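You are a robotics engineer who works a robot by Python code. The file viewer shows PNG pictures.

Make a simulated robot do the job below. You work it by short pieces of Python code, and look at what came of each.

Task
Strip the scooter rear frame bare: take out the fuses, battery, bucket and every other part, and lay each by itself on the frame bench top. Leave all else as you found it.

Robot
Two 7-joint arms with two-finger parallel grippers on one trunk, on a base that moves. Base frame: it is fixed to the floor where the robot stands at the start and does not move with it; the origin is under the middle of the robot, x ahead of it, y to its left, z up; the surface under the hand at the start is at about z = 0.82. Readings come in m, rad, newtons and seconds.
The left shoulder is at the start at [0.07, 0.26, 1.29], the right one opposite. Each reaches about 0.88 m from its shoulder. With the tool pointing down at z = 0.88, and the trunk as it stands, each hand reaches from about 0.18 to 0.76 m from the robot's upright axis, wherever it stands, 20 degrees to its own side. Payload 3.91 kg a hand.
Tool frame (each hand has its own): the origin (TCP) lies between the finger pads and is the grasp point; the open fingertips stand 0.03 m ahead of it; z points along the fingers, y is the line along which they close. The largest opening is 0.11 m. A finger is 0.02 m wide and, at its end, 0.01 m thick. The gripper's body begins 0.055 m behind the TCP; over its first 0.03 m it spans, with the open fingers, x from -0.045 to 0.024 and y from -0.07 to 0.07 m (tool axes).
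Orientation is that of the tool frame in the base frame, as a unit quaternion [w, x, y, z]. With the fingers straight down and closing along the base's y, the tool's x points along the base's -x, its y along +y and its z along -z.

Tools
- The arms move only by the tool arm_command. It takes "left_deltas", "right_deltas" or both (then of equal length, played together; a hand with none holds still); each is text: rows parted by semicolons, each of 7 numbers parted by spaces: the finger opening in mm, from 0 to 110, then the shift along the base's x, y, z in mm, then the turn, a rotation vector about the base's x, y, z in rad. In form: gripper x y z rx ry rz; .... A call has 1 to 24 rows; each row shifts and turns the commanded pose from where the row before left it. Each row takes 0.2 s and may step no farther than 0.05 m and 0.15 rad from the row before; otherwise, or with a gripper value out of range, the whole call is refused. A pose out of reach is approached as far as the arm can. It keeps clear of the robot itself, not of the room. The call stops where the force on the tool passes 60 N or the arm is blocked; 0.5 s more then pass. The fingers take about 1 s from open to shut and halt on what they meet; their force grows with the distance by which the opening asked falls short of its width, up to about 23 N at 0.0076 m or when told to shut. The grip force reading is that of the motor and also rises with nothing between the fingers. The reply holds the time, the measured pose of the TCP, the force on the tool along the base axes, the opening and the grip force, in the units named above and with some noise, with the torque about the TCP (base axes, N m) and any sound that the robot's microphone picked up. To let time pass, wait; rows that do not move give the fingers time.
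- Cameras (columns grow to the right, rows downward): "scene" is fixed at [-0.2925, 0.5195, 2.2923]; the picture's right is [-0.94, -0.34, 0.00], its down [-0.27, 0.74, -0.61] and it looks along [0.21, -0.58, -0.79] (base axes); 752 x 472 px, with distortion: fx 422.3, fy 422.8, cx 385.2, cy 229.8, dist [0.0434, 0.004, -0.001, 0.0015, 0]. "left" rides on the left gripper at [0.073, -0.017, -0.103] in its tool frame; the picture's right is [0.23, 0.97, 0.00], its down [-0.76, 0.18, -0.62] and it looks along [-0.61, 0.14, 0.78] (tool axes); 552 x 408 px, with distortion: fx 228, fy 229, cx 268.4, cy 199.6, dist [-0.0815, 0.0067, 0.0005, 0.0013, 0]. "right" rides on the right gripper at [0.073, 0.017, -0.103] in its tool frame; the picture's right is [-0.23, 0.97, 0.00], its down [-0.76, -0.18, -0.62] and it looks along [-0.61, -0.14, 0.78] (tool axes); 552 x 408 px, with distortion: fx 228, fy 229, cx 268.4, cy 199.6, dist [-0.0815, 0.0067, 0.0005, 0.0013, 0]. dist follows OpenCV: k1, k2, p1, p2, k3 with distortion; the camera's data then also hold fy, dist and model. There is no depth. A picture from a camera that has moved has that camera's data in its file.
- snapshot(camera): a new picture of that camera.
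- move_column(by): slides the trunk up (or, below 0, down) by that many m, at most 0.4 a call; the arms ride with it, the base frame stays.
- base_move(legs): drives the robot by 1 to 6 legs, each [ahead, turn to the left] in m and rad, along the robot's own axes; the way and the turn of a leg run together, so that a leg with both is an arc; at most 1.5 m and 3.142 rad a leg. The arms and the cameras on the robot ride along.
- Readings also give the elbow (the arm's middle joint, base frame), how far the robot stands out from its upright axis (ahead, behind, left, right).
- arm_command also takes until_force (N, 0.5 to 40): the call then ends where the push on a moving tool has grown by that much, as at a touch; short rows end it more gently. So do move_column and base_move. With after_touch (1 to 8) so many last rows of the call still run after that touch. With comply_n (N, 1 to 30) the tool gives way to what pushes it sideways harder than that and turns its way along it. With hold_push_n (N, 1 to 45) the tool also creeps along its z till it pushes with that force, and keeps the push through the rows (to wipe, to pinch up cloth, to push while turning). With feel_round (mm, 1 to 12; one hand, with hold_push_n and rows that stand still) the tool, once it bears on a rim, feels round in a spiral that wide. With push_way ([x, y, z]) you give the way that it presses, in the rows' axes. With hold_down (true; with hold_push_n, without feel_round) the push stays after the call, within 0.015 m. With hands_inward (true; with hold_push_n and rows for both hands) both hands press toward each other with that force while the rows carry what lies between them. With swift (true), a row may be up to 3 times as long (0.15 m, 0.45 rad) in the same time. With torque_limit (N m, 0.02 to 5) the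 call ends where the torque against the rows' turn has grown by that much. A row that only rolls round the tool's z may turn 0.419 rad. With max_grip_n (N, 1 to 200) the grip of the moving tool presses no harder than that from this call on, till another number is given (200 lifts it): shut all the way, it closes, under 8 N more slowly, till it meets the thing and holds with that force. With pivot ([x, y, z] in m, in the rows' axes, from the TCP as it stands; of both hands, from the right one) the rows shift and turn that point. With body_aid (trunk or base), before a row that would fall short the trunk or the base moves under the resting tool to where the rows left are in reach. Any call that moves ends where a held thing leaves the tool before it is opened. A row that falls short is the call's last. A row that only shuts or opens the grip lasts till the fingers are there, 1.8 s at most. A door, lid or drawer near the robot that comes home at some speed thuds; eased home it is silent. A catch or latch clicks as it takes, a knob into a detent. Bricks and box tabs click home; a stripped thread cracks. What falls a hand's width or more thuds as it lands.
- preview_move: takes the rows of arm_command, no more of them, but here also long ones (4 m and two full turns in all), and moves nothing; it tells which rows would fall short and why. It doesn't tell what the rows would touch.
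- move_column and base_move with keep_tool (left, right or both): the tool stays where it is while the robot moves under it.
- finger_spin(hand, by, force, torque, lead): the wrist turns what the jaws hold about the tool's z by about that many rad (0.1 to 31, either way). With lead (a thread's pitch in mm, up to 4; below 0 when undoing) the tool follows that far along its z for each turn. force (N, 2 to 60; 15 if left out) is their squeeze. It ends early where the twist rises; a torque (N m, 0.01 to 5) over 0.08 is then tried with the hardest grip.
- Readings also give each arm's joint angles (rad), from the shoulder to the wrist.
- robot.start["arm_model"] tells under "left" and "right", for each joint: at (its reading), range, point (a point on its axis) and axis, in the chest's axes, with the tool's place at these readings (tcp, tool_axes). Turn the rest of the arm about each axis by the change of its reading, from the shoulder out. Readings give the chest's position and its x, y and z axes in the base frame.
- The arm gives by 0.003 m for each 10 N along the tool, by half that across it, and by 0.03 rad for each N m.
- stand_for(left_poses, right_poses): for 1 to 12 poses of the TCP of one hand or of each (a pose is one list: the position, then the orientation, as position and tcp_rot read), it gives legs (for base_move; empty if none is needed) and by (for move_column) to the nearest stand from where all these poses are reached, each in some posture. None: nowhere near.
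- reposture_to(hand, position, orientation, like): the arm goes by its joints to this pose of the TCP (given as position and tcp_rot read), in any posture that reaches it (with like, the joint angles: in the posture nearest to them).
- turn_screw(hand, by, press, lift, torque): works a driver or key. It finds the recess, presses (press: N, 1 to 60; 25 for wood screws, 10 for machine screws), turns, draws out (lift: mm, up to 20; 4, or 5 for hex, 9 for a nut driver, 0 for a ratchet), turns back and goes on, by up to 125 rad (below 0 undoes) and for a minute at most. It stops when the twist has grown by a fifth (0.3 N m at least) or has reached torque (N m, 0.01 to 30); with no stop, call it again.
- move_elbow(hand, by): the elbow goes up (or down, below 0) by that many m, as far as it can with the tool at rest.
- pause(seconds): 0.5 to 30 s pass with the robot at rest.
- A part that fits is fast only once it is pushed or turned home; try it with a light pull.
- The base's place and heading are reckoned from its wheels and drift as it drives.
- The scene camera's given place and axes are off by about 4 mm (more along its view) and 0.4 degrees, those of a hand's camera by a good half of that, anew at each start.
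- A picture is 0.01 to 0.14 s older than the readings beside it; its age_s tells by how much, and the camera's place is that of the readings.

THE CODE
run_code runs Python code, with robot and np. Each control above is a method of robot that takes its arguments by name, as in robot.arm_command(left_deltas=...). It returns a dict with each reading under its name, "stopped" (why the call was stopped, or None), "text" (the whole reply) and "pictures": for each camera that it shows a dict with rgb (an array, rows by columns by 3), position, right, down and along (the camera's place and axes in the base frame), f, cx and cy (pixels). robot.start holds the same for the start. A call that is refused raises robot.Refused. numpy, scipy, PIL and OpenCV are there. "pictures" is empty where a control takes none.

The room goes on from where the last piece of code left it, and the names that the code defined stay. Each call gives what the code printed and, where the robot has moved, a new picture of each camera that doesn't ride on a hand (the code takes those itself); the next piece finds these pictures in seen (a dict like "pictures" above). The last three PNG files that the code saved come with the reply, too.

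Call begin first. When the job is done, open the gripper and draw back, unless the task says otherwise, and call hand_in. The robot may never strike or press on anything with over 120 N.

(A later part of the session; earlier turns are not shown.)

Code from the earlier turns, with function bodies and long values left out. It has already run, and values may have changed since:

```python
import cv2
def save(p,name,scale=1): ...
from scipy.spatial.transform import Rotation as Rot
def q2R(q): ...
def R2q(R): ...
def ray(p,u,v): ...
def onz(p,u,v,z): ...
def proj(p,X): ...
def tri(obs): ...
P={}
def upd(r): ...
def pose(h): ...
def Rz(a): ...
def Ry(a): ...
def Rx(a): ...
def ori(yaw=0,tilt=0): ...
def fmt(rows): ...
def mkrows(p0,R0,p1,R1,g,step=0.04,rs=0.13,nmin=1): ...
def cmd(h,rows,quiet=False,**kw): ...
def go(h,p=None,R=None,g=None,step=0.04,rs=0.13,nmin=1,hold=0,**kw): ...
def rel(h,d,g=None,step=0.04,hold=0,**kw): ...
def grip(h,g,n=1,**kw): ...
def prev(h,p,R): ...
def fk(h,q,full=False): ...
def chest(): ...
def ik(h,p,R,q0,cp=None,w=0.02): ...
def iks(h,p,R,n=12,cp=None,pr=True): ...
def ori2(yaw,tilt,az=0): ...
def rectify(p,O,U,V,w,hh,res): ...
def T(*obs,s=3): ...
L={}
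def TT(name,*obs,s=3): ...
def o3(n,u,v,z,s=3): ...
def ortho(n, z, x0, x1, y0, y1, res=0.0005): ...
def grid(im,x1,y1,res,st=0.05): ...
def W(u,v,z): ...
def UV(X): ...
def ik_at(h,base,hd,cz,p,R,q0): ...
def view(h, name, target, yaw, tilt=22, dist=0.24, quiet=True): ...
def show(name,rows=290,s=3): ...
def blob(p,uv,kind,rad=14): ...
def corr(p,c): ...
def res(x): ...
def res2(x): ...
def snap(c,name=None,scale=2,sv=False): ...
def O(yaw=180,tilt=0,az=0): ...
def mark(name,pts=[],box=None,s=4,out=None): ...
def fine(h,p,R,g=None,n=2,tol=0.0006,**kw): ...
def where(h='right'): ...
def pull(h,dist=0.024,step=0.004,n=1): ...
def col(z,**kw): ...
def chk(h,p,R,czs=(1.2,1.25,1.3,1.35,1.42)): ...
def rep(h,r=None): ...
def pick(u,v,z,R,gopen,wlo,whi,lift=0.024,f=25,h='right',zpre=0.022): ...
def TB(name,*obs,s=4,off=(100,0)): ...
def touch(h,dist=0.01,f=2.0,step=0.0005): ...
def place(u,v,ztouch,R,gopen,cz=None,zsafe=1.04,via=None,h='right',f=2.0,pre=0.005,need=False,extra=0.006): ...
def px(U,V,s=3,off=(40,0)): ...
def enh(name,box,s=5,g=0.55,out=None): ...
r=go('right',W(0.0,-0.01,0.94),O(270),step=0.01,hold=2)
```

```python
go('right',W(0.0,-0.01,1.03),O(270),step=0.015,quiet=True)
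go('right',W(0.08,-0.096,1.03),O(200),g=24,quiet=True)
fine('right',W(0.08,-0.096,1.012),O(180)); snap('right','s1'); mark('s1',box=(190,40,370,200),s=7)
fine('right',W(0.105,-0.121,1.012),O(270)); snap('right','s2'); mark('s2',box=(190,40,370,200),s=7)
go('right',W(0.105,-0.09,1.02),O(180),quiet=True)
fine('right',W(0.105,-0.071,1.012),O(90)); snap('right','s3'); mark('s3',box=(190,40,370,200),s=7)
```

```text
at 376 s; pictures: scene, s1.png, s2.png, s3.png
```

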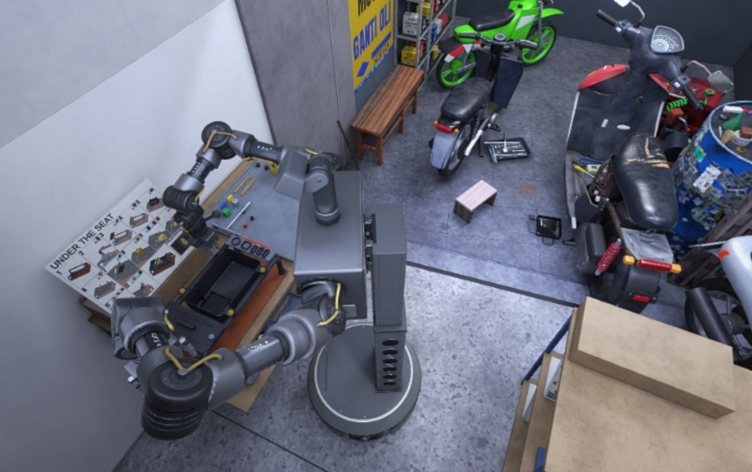

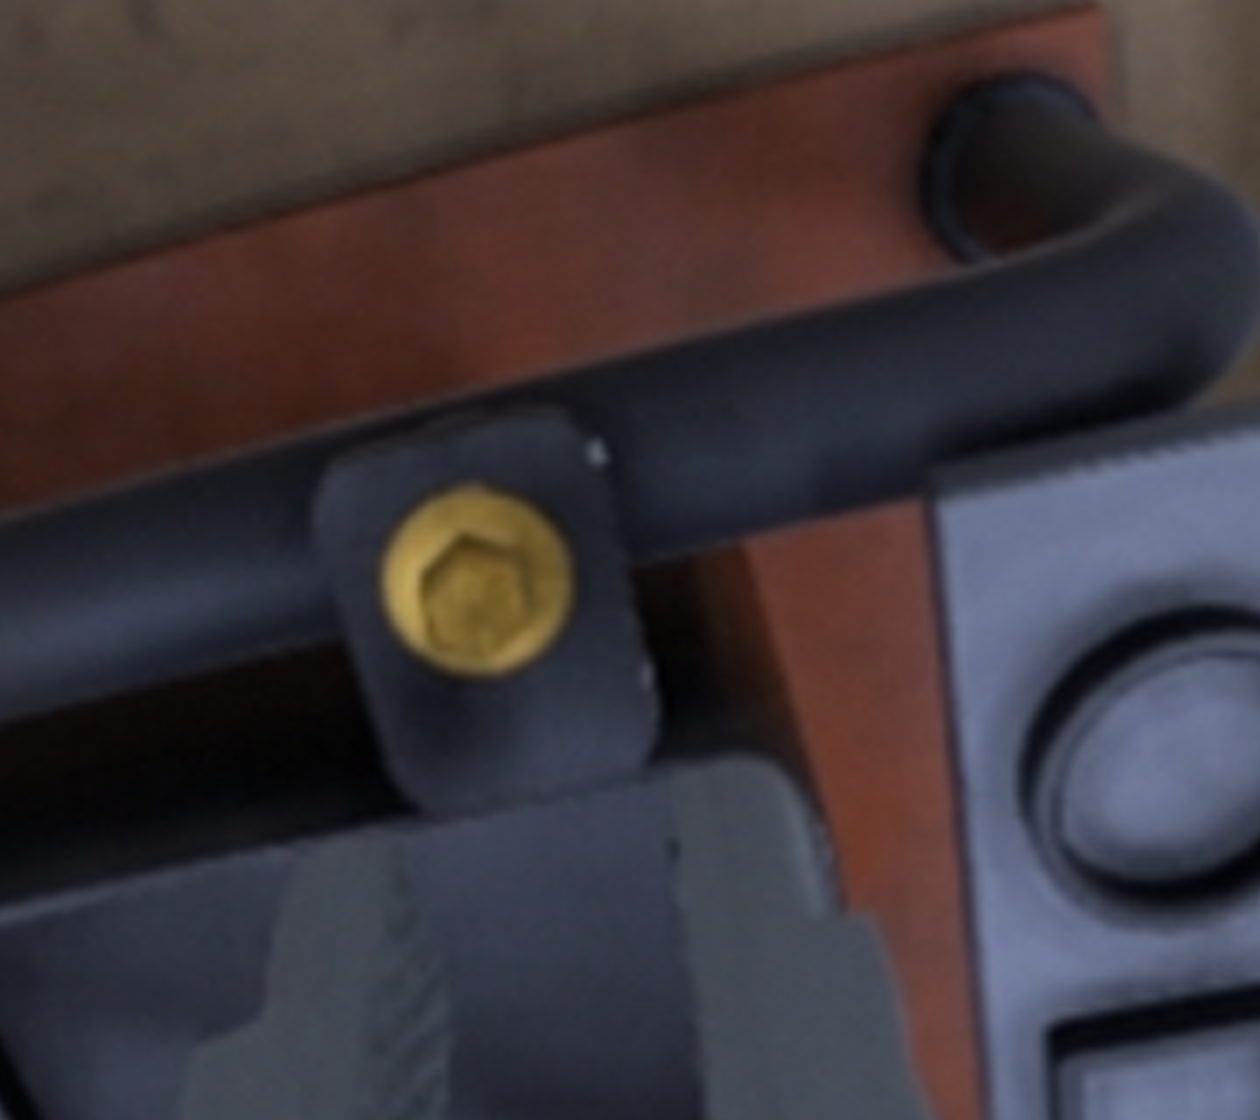

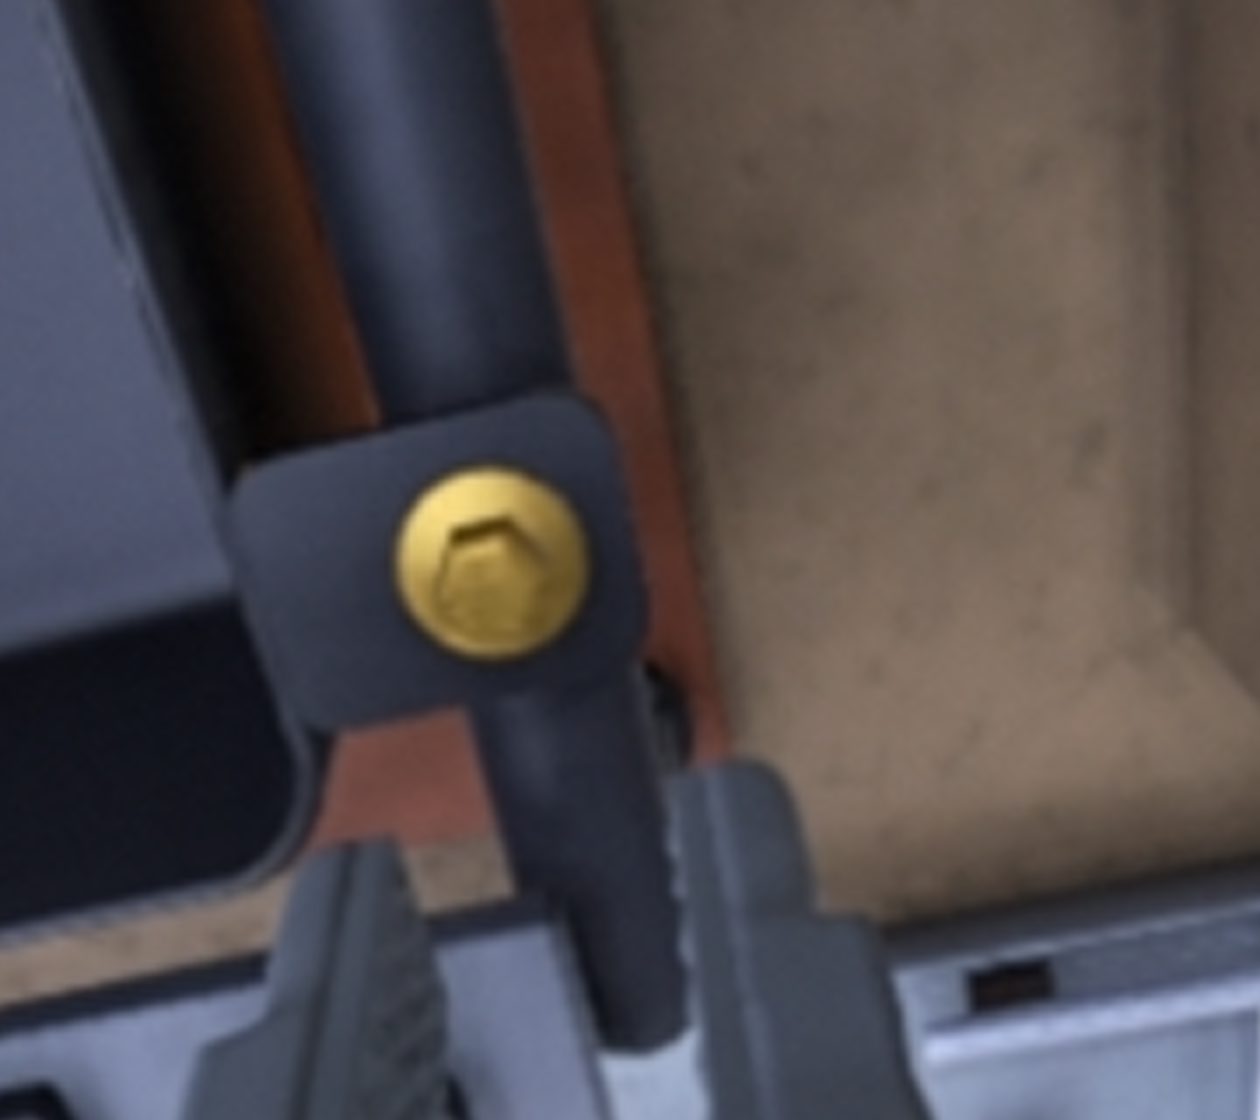

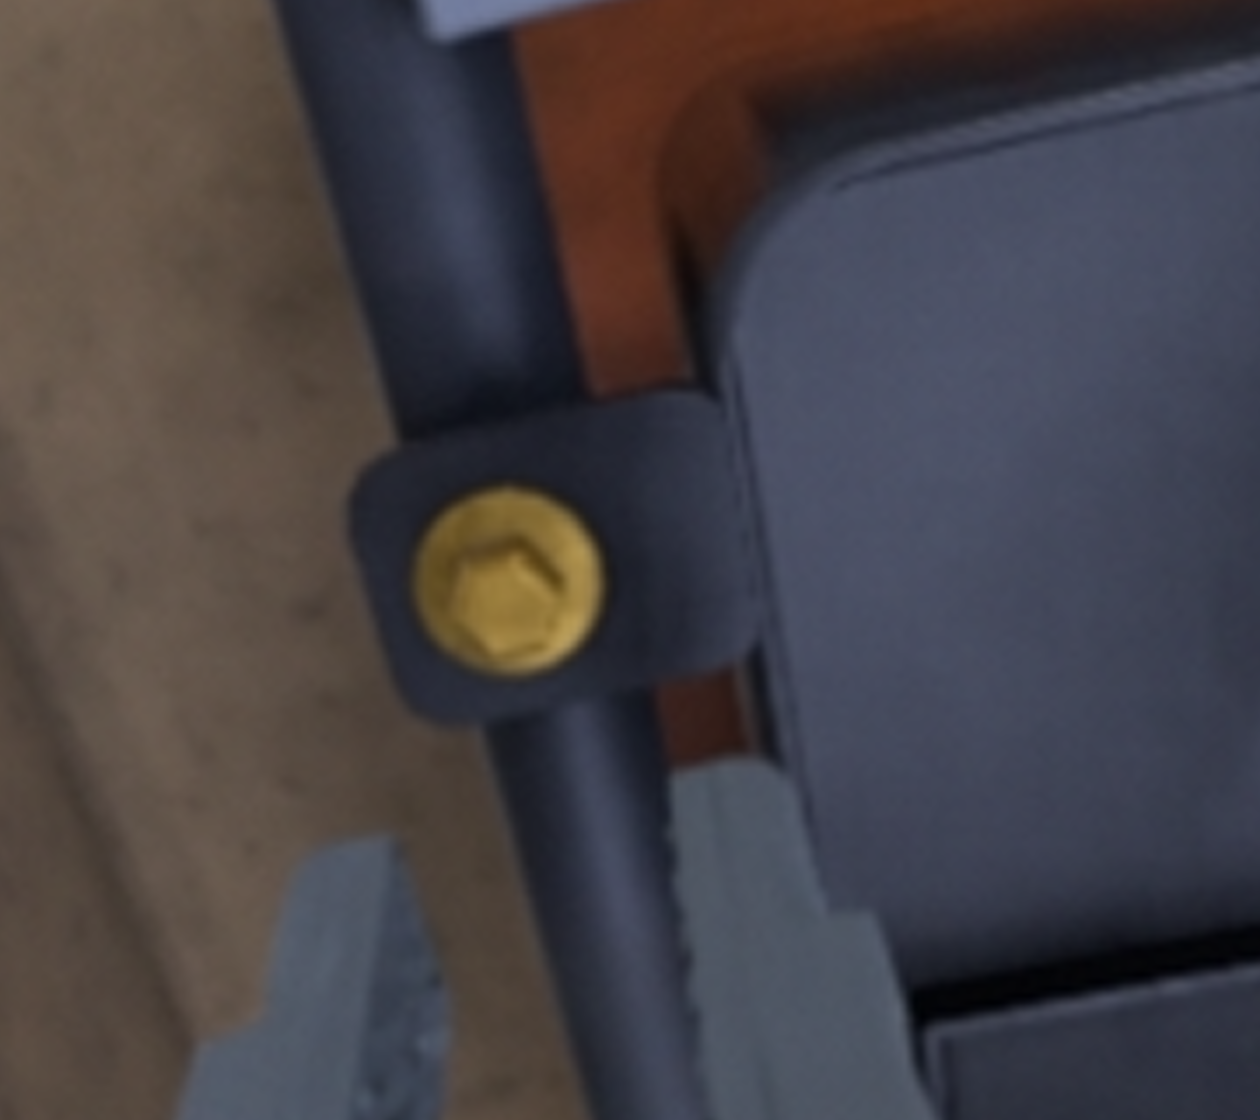

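```python
TB('fl',('s1',478,581),('s2',492,563),('s3',510,581),s=7,off=(190,40))
TB('top',('s1',476,601),('s2',492,587),('s3',508,604),s=7,off=(190,40))
TB('tabc',('s1',335,465),('s2',575,392),s=7,off=(190,40))
for n,(a,b) in dict(s1=((381,581),(574,581)),s2=((394,563),(590,563))).items():
    A=onz(P[n],(a[0]+.5)/7-.5+190,(a[1]+.5)/7-.5+40,L['fl'][2]);B_=onz(P[n],(b[0]+.5)/7-.5+190,(b[1]+.5)/7-.5+40,L['fl'][2]); print(np.linalg.norm(A-B_))
```

```text
fl [ 0.1038 -0.0951  0.9642] [[-0.2, 1.1], [1.8, -0.3], [0.8, -0.6]]
top [ 0.1039 -0.0952  0.9703] [[-0.2, 1.3], [1.9, -0.5], [0.6, -0.7]]
tabc [ 0.1143 -0.0838  0.9531] [[1.1, 1.4], [1.4, -1.2]]
0.018339183378695615
0.01866546920749774
at 376 s; pictures: none, as the robot has not moved
```

```python
def settle(h,p,R,n=4,tol=0.0006,step=0.002,f=5):
    for i in range(n):
        pp,RR=pose(h)
        if np.abs(pp-p).max()<tol and Rot.from_matrix(R@RR.T).magnitude()<0.007: break
        r=go(h,p,R,step=step,hold=1,quiet=True,until_force=f)
        if r['stopped']: break
    where(h)
go('right',W(0.104,-0.0954,1.02),O(180),g=24,quiet=True)
fine('right',W(0.104,-0.0954,1.004),O(180))
settle('right',W(0.104,-0.0954,0.9955),O(180),step=0.001)
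r=grip('right',0)
snap('right','a'); mark('a',box=(190,80,370,240),s=5)
```

```text
right uv [ 0.1041 -0.0949  0.9958] F [-0.9, 0.6, 0.3] T [0.0, 0.03, 0.02] w 0.0243 gf 0.1 q [ 1.76  0.46 -2.15  1.73 -1.06  0.09  0.15] stop None
right uv [ 0.1037 -0.0951  0.9947] F [-0.2, 0.18, 0.23] T [0.03, 0.0, -0.03] w 0.0099 gf 22.7 q [ 1.76  0.46 -2.15  1.73 -1.06  0.09  0.15] stop None
at 385 s; pictures: scene, a.png
```

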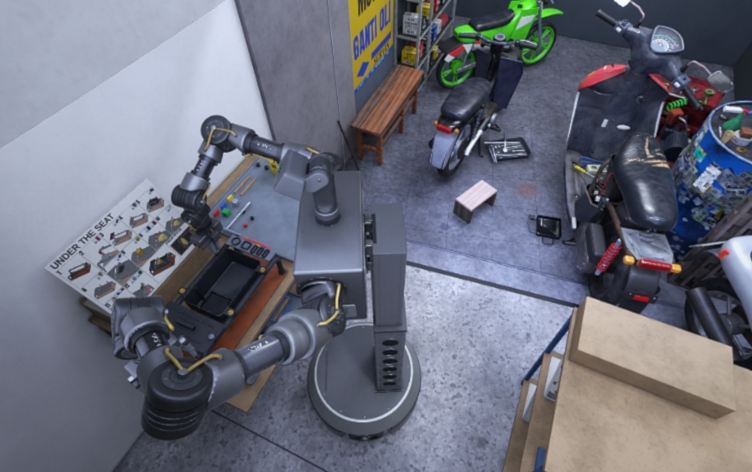

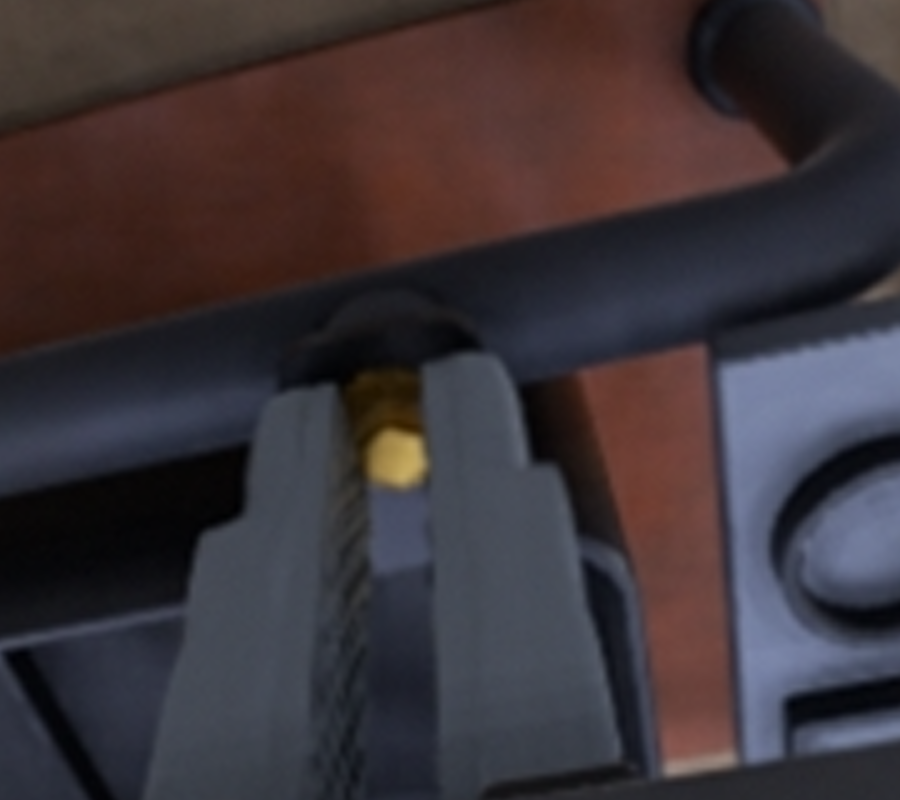

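```python
for i in range(6):
    r=cmd('right',[[0,0,0,0,0,0,0.04]]*2+[[0,0,0,0,0,0,0]]*2,torque_limit=1.0)
    if r['stopped']: break
snap('right','a'); mark('a',box=(190,80,370,240),s=5)
```

```text
right uv [ 0.104  -0.095   0.9946] F [0.26, -0.16, 0.4] T [0.0, 0.01, -0.02] w 0.0099 gf 23.3 q [ 1.76  0.46 -2.15  1.73 -1.05  0.09  0.08] stop None
right uv [ 0.1037 -0.0954  0.9956] F [0.19, 0.0, 0.26] T [0.0, -0.01, -0.02] w 0.0099 gf 22.9 q [ 1.76  0.45 -2.16  1.73 -1.04  0.1  -0.01] stop None
right uv [ 0.1035 -0.0959  0.9956] F [-0.42, 1.19, 0.56] T [0.05, 0.0, 0.02] w 0.0099 gf 22.8 q [ 1.77  0.45 -2.17  1.73 -1.04  0.1  -0.08] stop None
right uv [ 0.1034 -0.0959  0.9956] F [-0.63, -0.28, 0.3] T [0.0, -0.02, 0.03] w 0.0099 gf 23.0 q [ 1.77  0.45 -2.18  1.73 -1.03  0.1  -0.16] stop None
right uv [ 0.1035 -0.0958  0.9956] F [-0.21, -0.22, 0.86] T [-0.01, 0.04, 0.02] w 0.0099 gf 22.5 q [ 1.78  0.44 -2.19  1.73 -1.02  0.1  -0.24] stop None
right uv [ 0.1044 -0.0942  0.9968] F [0.16, 0.64, -0.18] T [0.0, 0.03, -0.03] w 0.0099 gf 23.1 q [ 1.78  0.44 -2.21  1.73 -1.01  0.11 -0.31] stop None
at 390 s; pictures: scene, a.png
```

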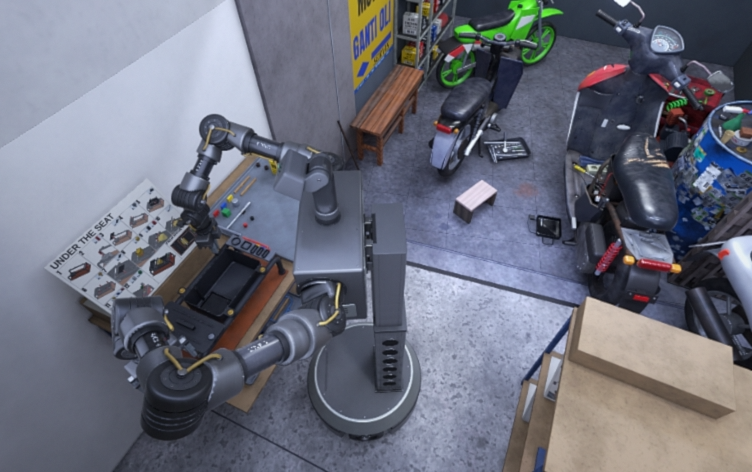

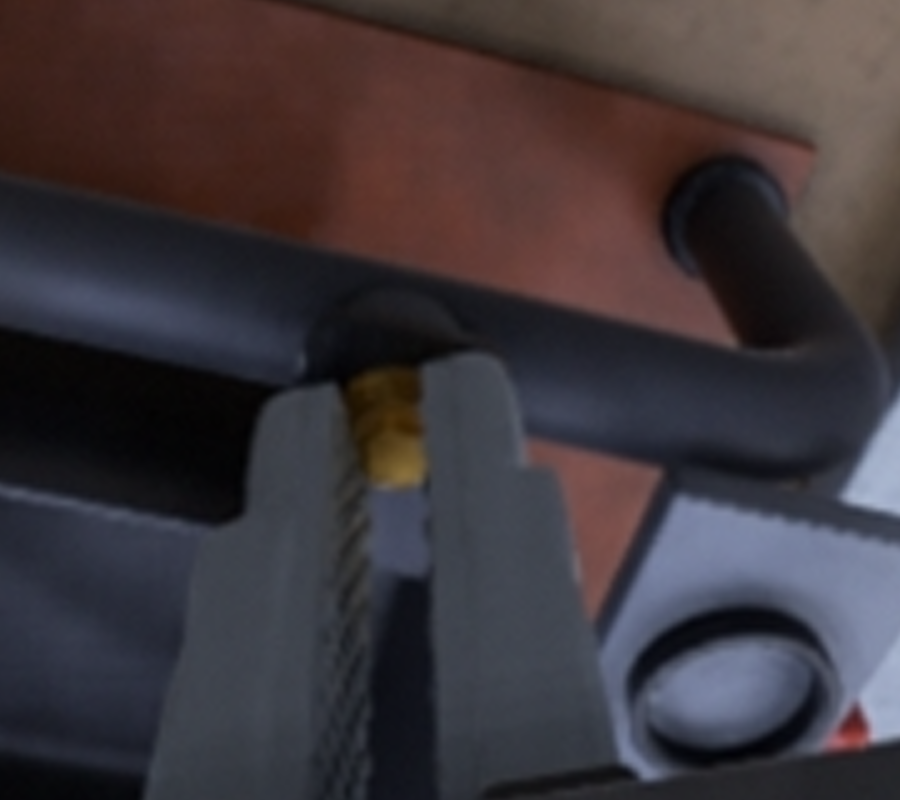

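```python
r=rel('right',[0,0,0.006],step=0.001,until_force=8,hold=2)
snap('right','a'); mark('a',box=(190,80,370,240),s=5)
```

```text
right uv [ 0.1047 -0.0946  1.0012] F [-0.38, 0.21, 0.0] T [0.02, 0.04, -0.03] w 0.0099 gf 23.1 q [ 1.79  0.44 -2.2   1.74 -1.01  0.12 -0.31] stop None
at 392 s; pictures: scene, a.png
```

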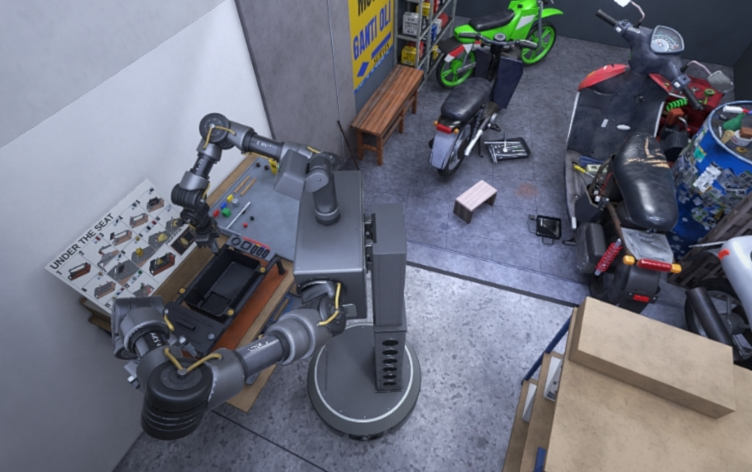

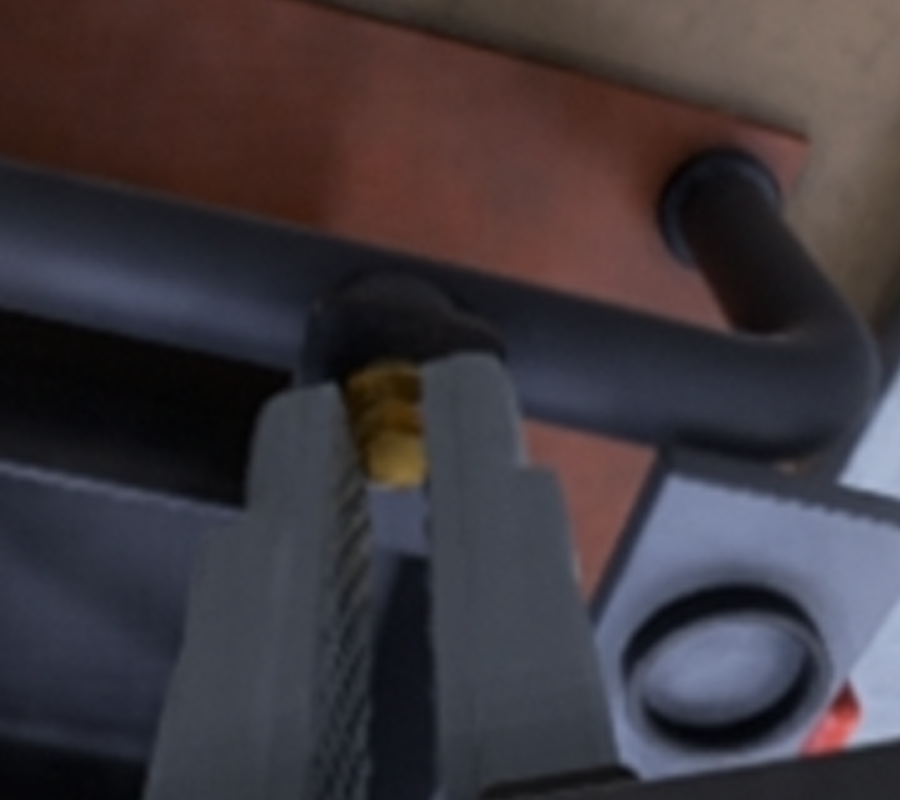

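```python
r=rel('right',[0,0,0.024],step=0.002,until_force=8,hold=2)
snap('right','a'); mark('a',box=(190,60,370,240),s=5)
```

```text
right uv [ 0.1029 -0.0954  1.0258] F [0.01, -0.06, 0.11] T [0.0, -0.01, 0.03] w 0.0099 gf 23.1 q [ 1.84  0.45 -2.18  1.76 -1.04  0.15 -0.3 ] stop None
at 395 s; pictures: scene, a.png
```

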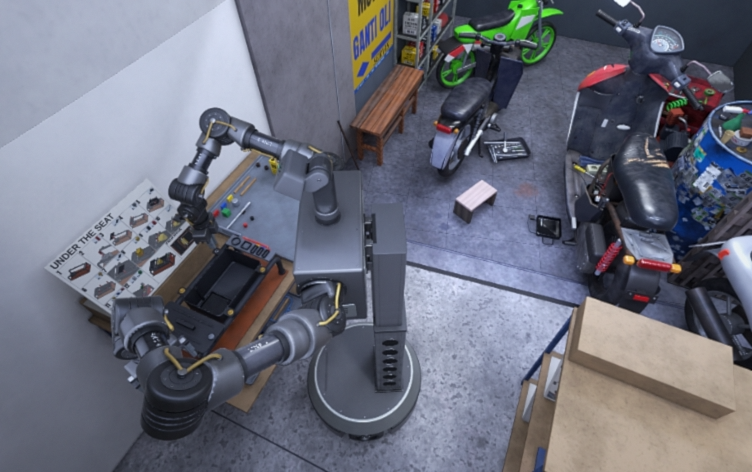

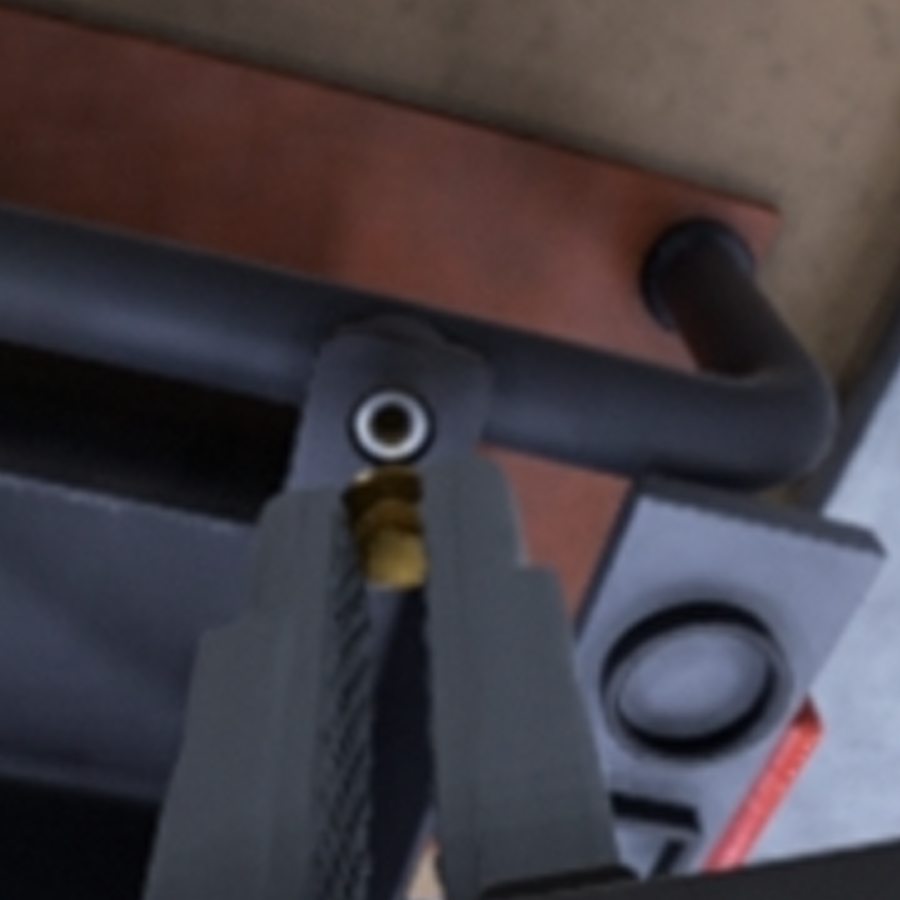

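```python
def lay(u,v,reach,tilt=50,az=0,gopen=30,h='right',cz=None,via=(0.12,-0.4)):
    # reach: how far the part's tip stands ahead of the TCP; (u,v): where the fingertips come to be
    R=O(180+az,tilt,az); c=np.cos(np.radians(tilt)); s_=np.sin(np.radians(tilt))
    t=W(u,v,0)-R[:,2]*0.03; zt=0.8225+max(reach*c+0.003*s_,0.03*c+0.01*s_+0.005)
    p,_=pose(h); go(h,[p[0],p[1],1.05],quiet=True)
    r=go(h,W(via[0],via[1],1.05),O(180),quiet=True); assert not r['stopped']
    if cz: col(cz)
    r=go(h,[t[0],t[1],0.95],R,quiet=True); assert not r['stopped']
    r=go(h,[t[0],t[1],zt+0.025],R,step=0.02,hold=1,quiet=True); assert not r['stopped']
    r=go(h,[t[0],t[1],zt+0.008],R,step=0.003,hold=1,quiet=True,until_force=2)
    if not r['stopped']: r=go(h,[t[0],t[1],zt],R,step=0.0006,quiet=True,until_force=1.5)
    where(h)
    grip(h,14,quiet=True); grip(h,gopen,n=2,quiet=True)
    rel(h,[0,0,0.05],step=0.012,hold=3,quiet=True)
chk('right',W(0.23,-0.48,0.86),O(180,50),czs=(1.25,1.33))
lay(0.255,-0.478,0.05)
snap('right','a'); mark('a',box=(60,0,500,290),s=2)
r=upd(robot.pause(seconds=2))
snap('right','b'); mark('b',box=(60,0,500,290),s=2)
```

```text
cz 1.25 [ 0.21  1.43 -0.94  1.79  0.   -0.69 -1.34] e 0.000 m 0.73 [ 0.39 -0.68  1.18]
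  cz 1.33 [ 0.28  1.27 -1.13  1.58  0.18 -0.61 -1.44] e 0.000 m 0.94 [ 0.4  -0.66  1.2 ]
right uv [ 0.23   -0.4796  0.8596] F [-0.3, -0.2, 0.0] T [0.03, 0.02, 0.05] w 0.0099 gf 23.0 q [ 1.02  1.27 -2.13  1.57  0.32 -0.65 -1.18] stop None
at 411 s; pictures: scene, a.png, b.png
```

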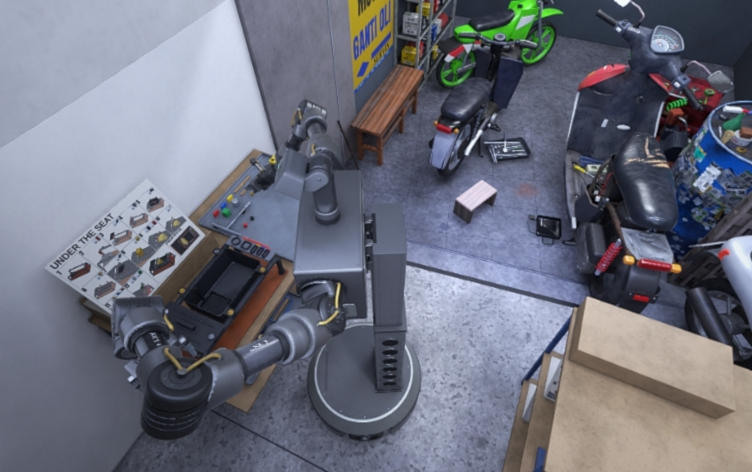

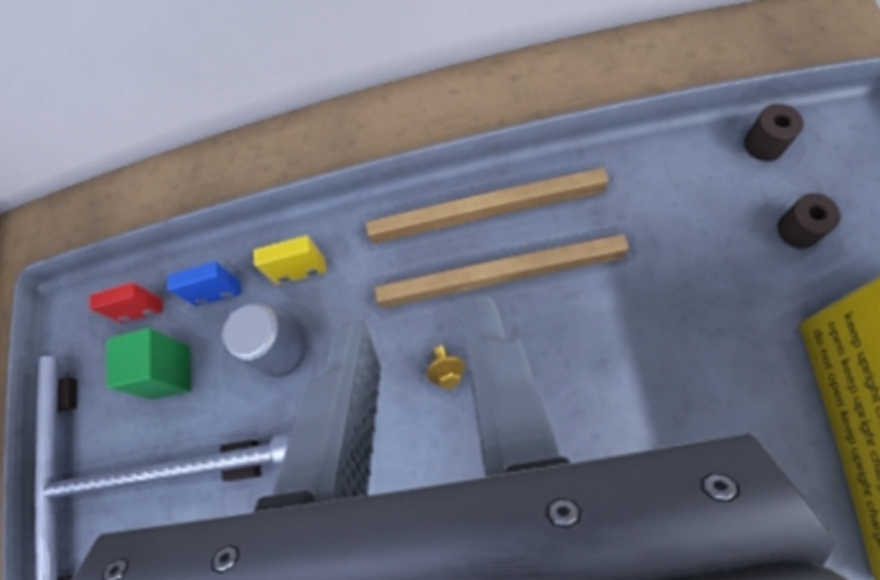

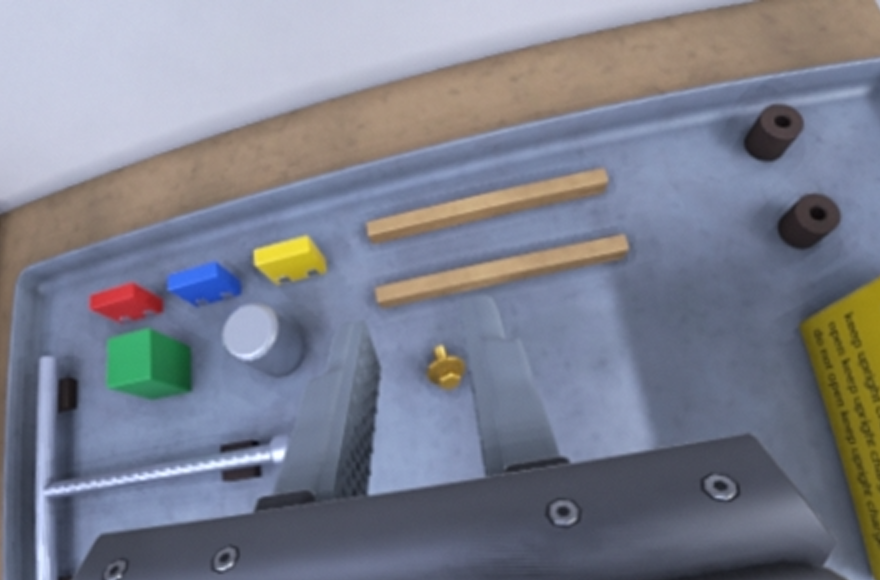

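```python
def bolt(u,v,cz=None):
    h='right'
    p,_=pose(h); go(h,[p[0],p[1],1.0],quiet=True)
    go(h,W(0.1,-0.35,1.05),O(180),g=24,quiet=True)
    if cz: col(cz)
    go(h,W(u-0.025,v,max(1.04,pose(h)[0][2]-0.04)),O(180),quiet=True)
    fine(h,W(u-0.025,v,1.012),O(180)); pc=snap(h,'h')
    q=blob(pc,proj(pc,W(u,v,0.9635))[0],'gold',26)
    X=UV(onz(pc,q[0],q[1],0.9640)); print('seen at',X)
    assert np.hypot(X[0]-u,X[1]-v)<0.004
    u=(u+X[0])/2; v=(v+X[1])/2
    fine(h,W(u,v,1.004),O(180))
    settle(h,W(u,v,0.996),O(180),step=0.001,tol=0.0009)
    r=grip(h,0); assert 0.008<r[h+'_width']<0.0125,'width'
    for i in range(2):
        r=cmd(h,[[0,0,0,0,0,0,0.04]]*6+[[0,0,0,0,0,0,0]]*2,torque_limit=0.6); assert not r['stopped']
    r=rel(h,[0,0,0.006],step=0.001,until_force=8,hold=2); assert not r['stopped'] and abs(r[h+'_mean force'][2])<3
    r=rel(h,[0,0,0.024],step=0.002,until_force=8,hold=2); assert not r['stopped'] and r[h+'_width']>0.008
bolt(-0.106,-0.0953,cz=1.40)
snap('right','a'); mark('a',box=(190,60,370,240),s=3)
lay(0.21,-0.478,0.05,cz=1.33)
snap('right','b'); mark('b',box=(60,0,500,290),s=2)
```

```text
seen at [-0.1044 -0.095   0.964 ]
right uv [-0.1044 -0.0955  0.9965] F [-0.2, 0.5, 0.7] T [-0.02, 0.02, -0.02] w 0.0239 gf 0.0 q [ 1.53  0.23 -2.11  2.22 -1.13 -0.35  0.83] stop None
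right uv [-0.1043 -0.0953  0.9964] F [-0.01, 0.27, 0.03] T [-0.03, -0.01, -0.03] w 0.0099 gf 23.3 q [ 1.53  0.23 -2.11  2.21 -1.13 -0.34  0.82] stop None
right uv [-0.1047 -0.0958  0.9964] F [-0.11, 0.45, 0.54] T [-0.01, 0.03, 0.01] w 0.0099 gf 22.5 q [ 1.53  0.23 -2.11  2.22 -1.13 -0.35  0.58] stop None
right uv [-0.1045 -0.0954  0.9964] F [-0.51, -0.15, 0.5] T [-0.01, 0.01, -0.04] w 0.0099 gf 22.2 q [ 1.53  0.23 -2.12  2.22 -1.13 -0.35  0.34] stop None
right uv [-0.1054 -0.0952  1.0028] F [0.27, -0.43, -0.05] T [-0.01, -0.01, -0.01] w 0.0099 gf 23.2 q [ 1.55  0.23 -2.11  2.23 -1.14 -0.34  0.36] stop None
right uv [-0.105  -0.0953  1.0267] F [0.29, 0.11, -0.01] T [0.01, 0.02, 0.0] w 0.0099 gf 23.3 q [ 1.59  0.23 -2.1   2.26 -1.14 -0.31  0.39] stop None
right uv [ 0.1886 -0.4778  0.8591] F [-0.4, 0.5, 0.6] T [-0.02, -0.01, 0.0] w 0.0099 gf 22.9 q [ 0.96  1.3  -2.15  1.7   0.46 -0.74 -1.27] stop None
at 453 s; pictures: scene, a.png, b.png
```

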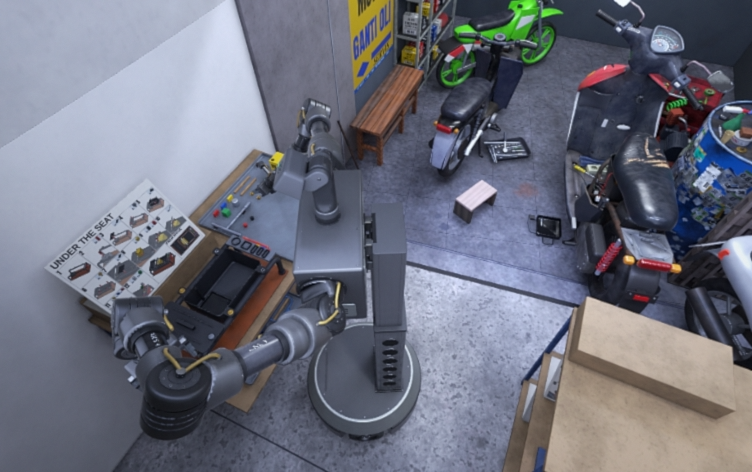

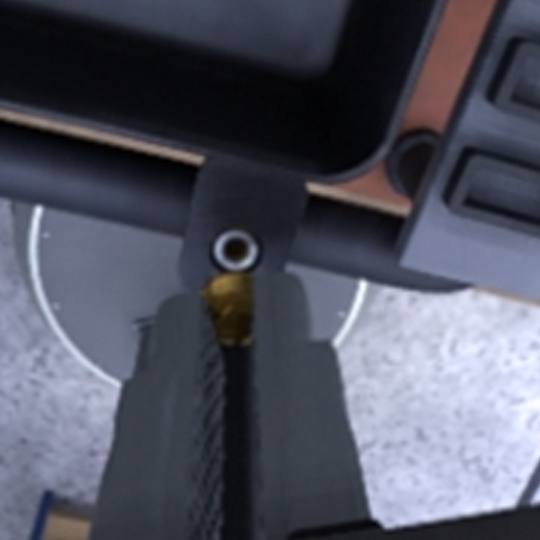

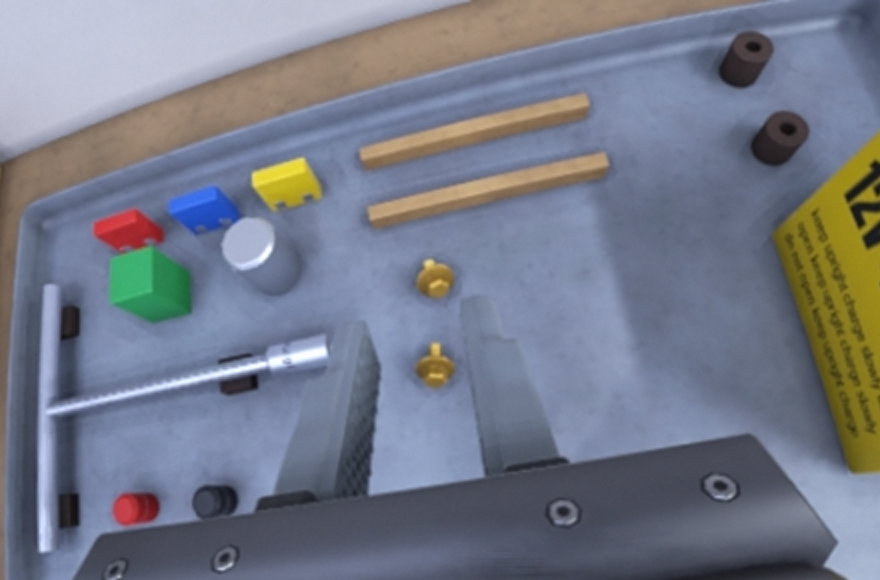

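```python
bolt(0.104,0.096,cz=1.32)
lay(0.165,-0.478,0.05,cz=1.33)
bolt(-0.1055,0.096,cz=1.36)
lay(0.168,-0.42,0.05,cz=1.33)
snap('right','b'); mark('b',box=(60,0,500,290),s=2)
```

```text
seen at [0.1035 0.0953 0.964 ]
right uv [0.1039 0.096  0.9972] F [0.4, 0.3, -0.2] T [-0.04, 0.01, -0.01] w 0.0238 gf 0.0 q [ 1.65 -0.05 -2.06  1.02 -1.18  0.31  0.01] stop None
right uv [0.1032 0.0954 0.9966] F [-0.08, 0.08, 0.31] T [0.01, 0.02, 0.03] w 0.0099 gf 23.2 q [ 1.65 -0.05 -2.06  1.02 -1.18  0.31  0.02] stop None
right uv [0.1036 0.0958 0.9966] F [0.21, -0.58, 0.5] T [-0.03, -0.01, 0.0] w 0.0099 gf 23.4 q [ 1.66 -0.06 -2.11  1.03 -1.14  0.35 -0.19] stop None
right uv [0.1037 0.0955 0.9965] F [-0.19, -1.13, 0.72] T [-0.02, 0.0, 0.0] w 0.0099 gf 23.0 q [ 1.68 -0.06 -2.16  1.05 -1.09  0.39 -0.4 ] stop None
right uv [0.1028 0.0949 1.0023] F [-0.69, -0.43, -0.59] T [-0.03, 0.02, -0.01] w 0.0099 gf 23.0 q [ 1.69 -0.06 -2.15  1.06 -1.1   0.39 -0.4 ] stop None
right uv [0.1039 0.0953 1.0265] F [0.04, -0.32, -0.21] T [-0.01, 0.01, 0.03] w 0.0099 gf 23.0 q [ 1.74 -0.05 -2.13  1.08 -1.13  0.41 -0.39] stop None
right uv [ 0.1429 -0.4782  0.8564] F [0.6, -0.6, 0.1] T [-0.03, 0.01, 0.0] w 0.0099 gf 23.1 q [ 0.88  1.32 -2.18  1.8   0.64 -0.8  -1.4 ] stop None
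seen at [-0.104  0.095  0.964]
right uv [-0.1055  0.0954  0.9966] F [0.3, 0.1, -0.5] T [0.0, -0.02, 0.0] w 0.0238 gf 0.0 q [ 1.58 -0.14 -1.97  1.62 -1.18 -0.01  0.67] stop None
right uv [-0.1056  0.0958  0.9966] F [-0.12, -0.11, 0.28] T [-0.01, 0.0, 0.01] w 0.0099 gf 23.0 q [ 1.58 -0.14 -1.97  1.62 -1.18 -0.01  0.67] stop None
right uv [-0.1055  0.0957  0.9965] F [-0.21, -0.97, 2.04] T [-0.01, 0.03, 0.02] w 0.0099 gf 23.4 q [ 1.62 -0.16 -2.02  1.63 -1.12  0.03  0.45] stop None
right uv [-0.1055  0.0952  0.9965] F [-0.68, -0.85, -0.2] T [-0.08, 0.04, 0.01] w 0.0099 gf 23.4 q [ 1.64 -0.17 -2.05  1.65 -1.09  0.03  0.23] stop None
right uv [-0.1061  0.0951  1.0021] F [-0.37, -0.22, -0.14] T [-0.05, 0.04, -0.01] w 0.0099 gf 22.9 q [ 1.65 -0.16 -2.04  1.66 -1.09  0.04  0.24] stop None
right uv [-0.1042  0.0952  1.0275] F [-0.46, -0.31, 0.31] T [-0.02, 0.01, 0.01] w 0.0099 gf 23.3 q [ 1.7  -0.15 -2.    1.68 -1.12  0.07  0.26] stop None
right uv [ 0.1444 -0.4226  0.8563] F [0.2, -0.4, -0.6] T [0.01, -0.03, -0.02] w 0.0099 gf 23.0 q [ 0.88  1.23 -2.13  1.84  0.65 -0.92 -1.44] stop None
at 539 s; pictures: scene, b.png
```

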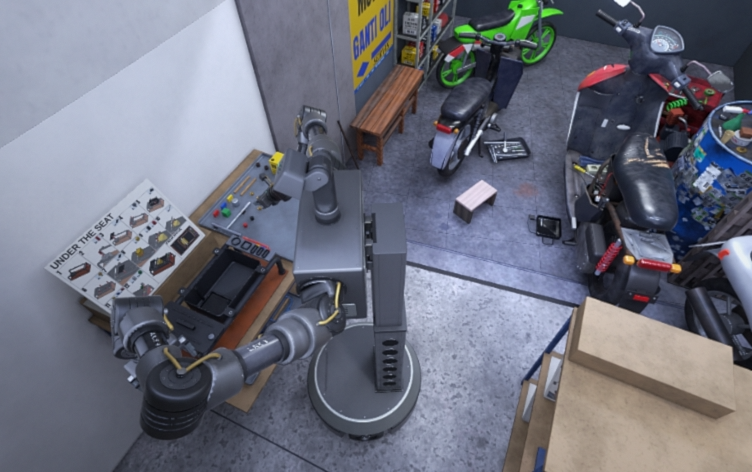

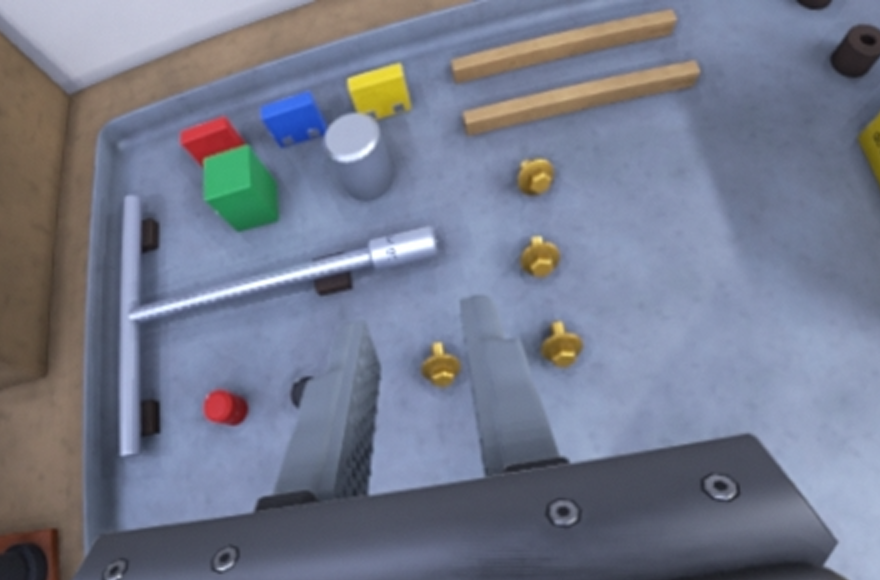

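```python
p,_=pose('right'); go('right',[p[0],p[1],1.0],quiet=True)
go('right',W(0.1,-0.35,1.05),O(180),g=30,quiet=True)
col(1.36)
go('right',W(0.0,-0.03,1.04),O(180),quiet=True)
fine('right',W(0.015,-0.02,1.01),O(180)); snap('right','s1'); enh('s1',(60,0,500,260),s=3,g=0.7)
fine('right',W(0.07,-0.04,1.01),O(270)); snap('right','s2'); enh('s2',(60,0,500,260),s=3,g=0.7)
fine('right',W(-0.105,-0.04,1.01),O(270)); snap('right','s3'); enh('s3',(60,0,500,260),s=3,g=0.7)
for n in('s1','s2','s3'): print(UV(P[n]['position']))
```

```text
[ 0.0901 -0.0365  1.1124]
[0.0876 0.0361 1.1125]
[-0.0884  0.0368  1.1116]
at 557 s; pictures: scene, s1.png, s2.png, s3.png
```

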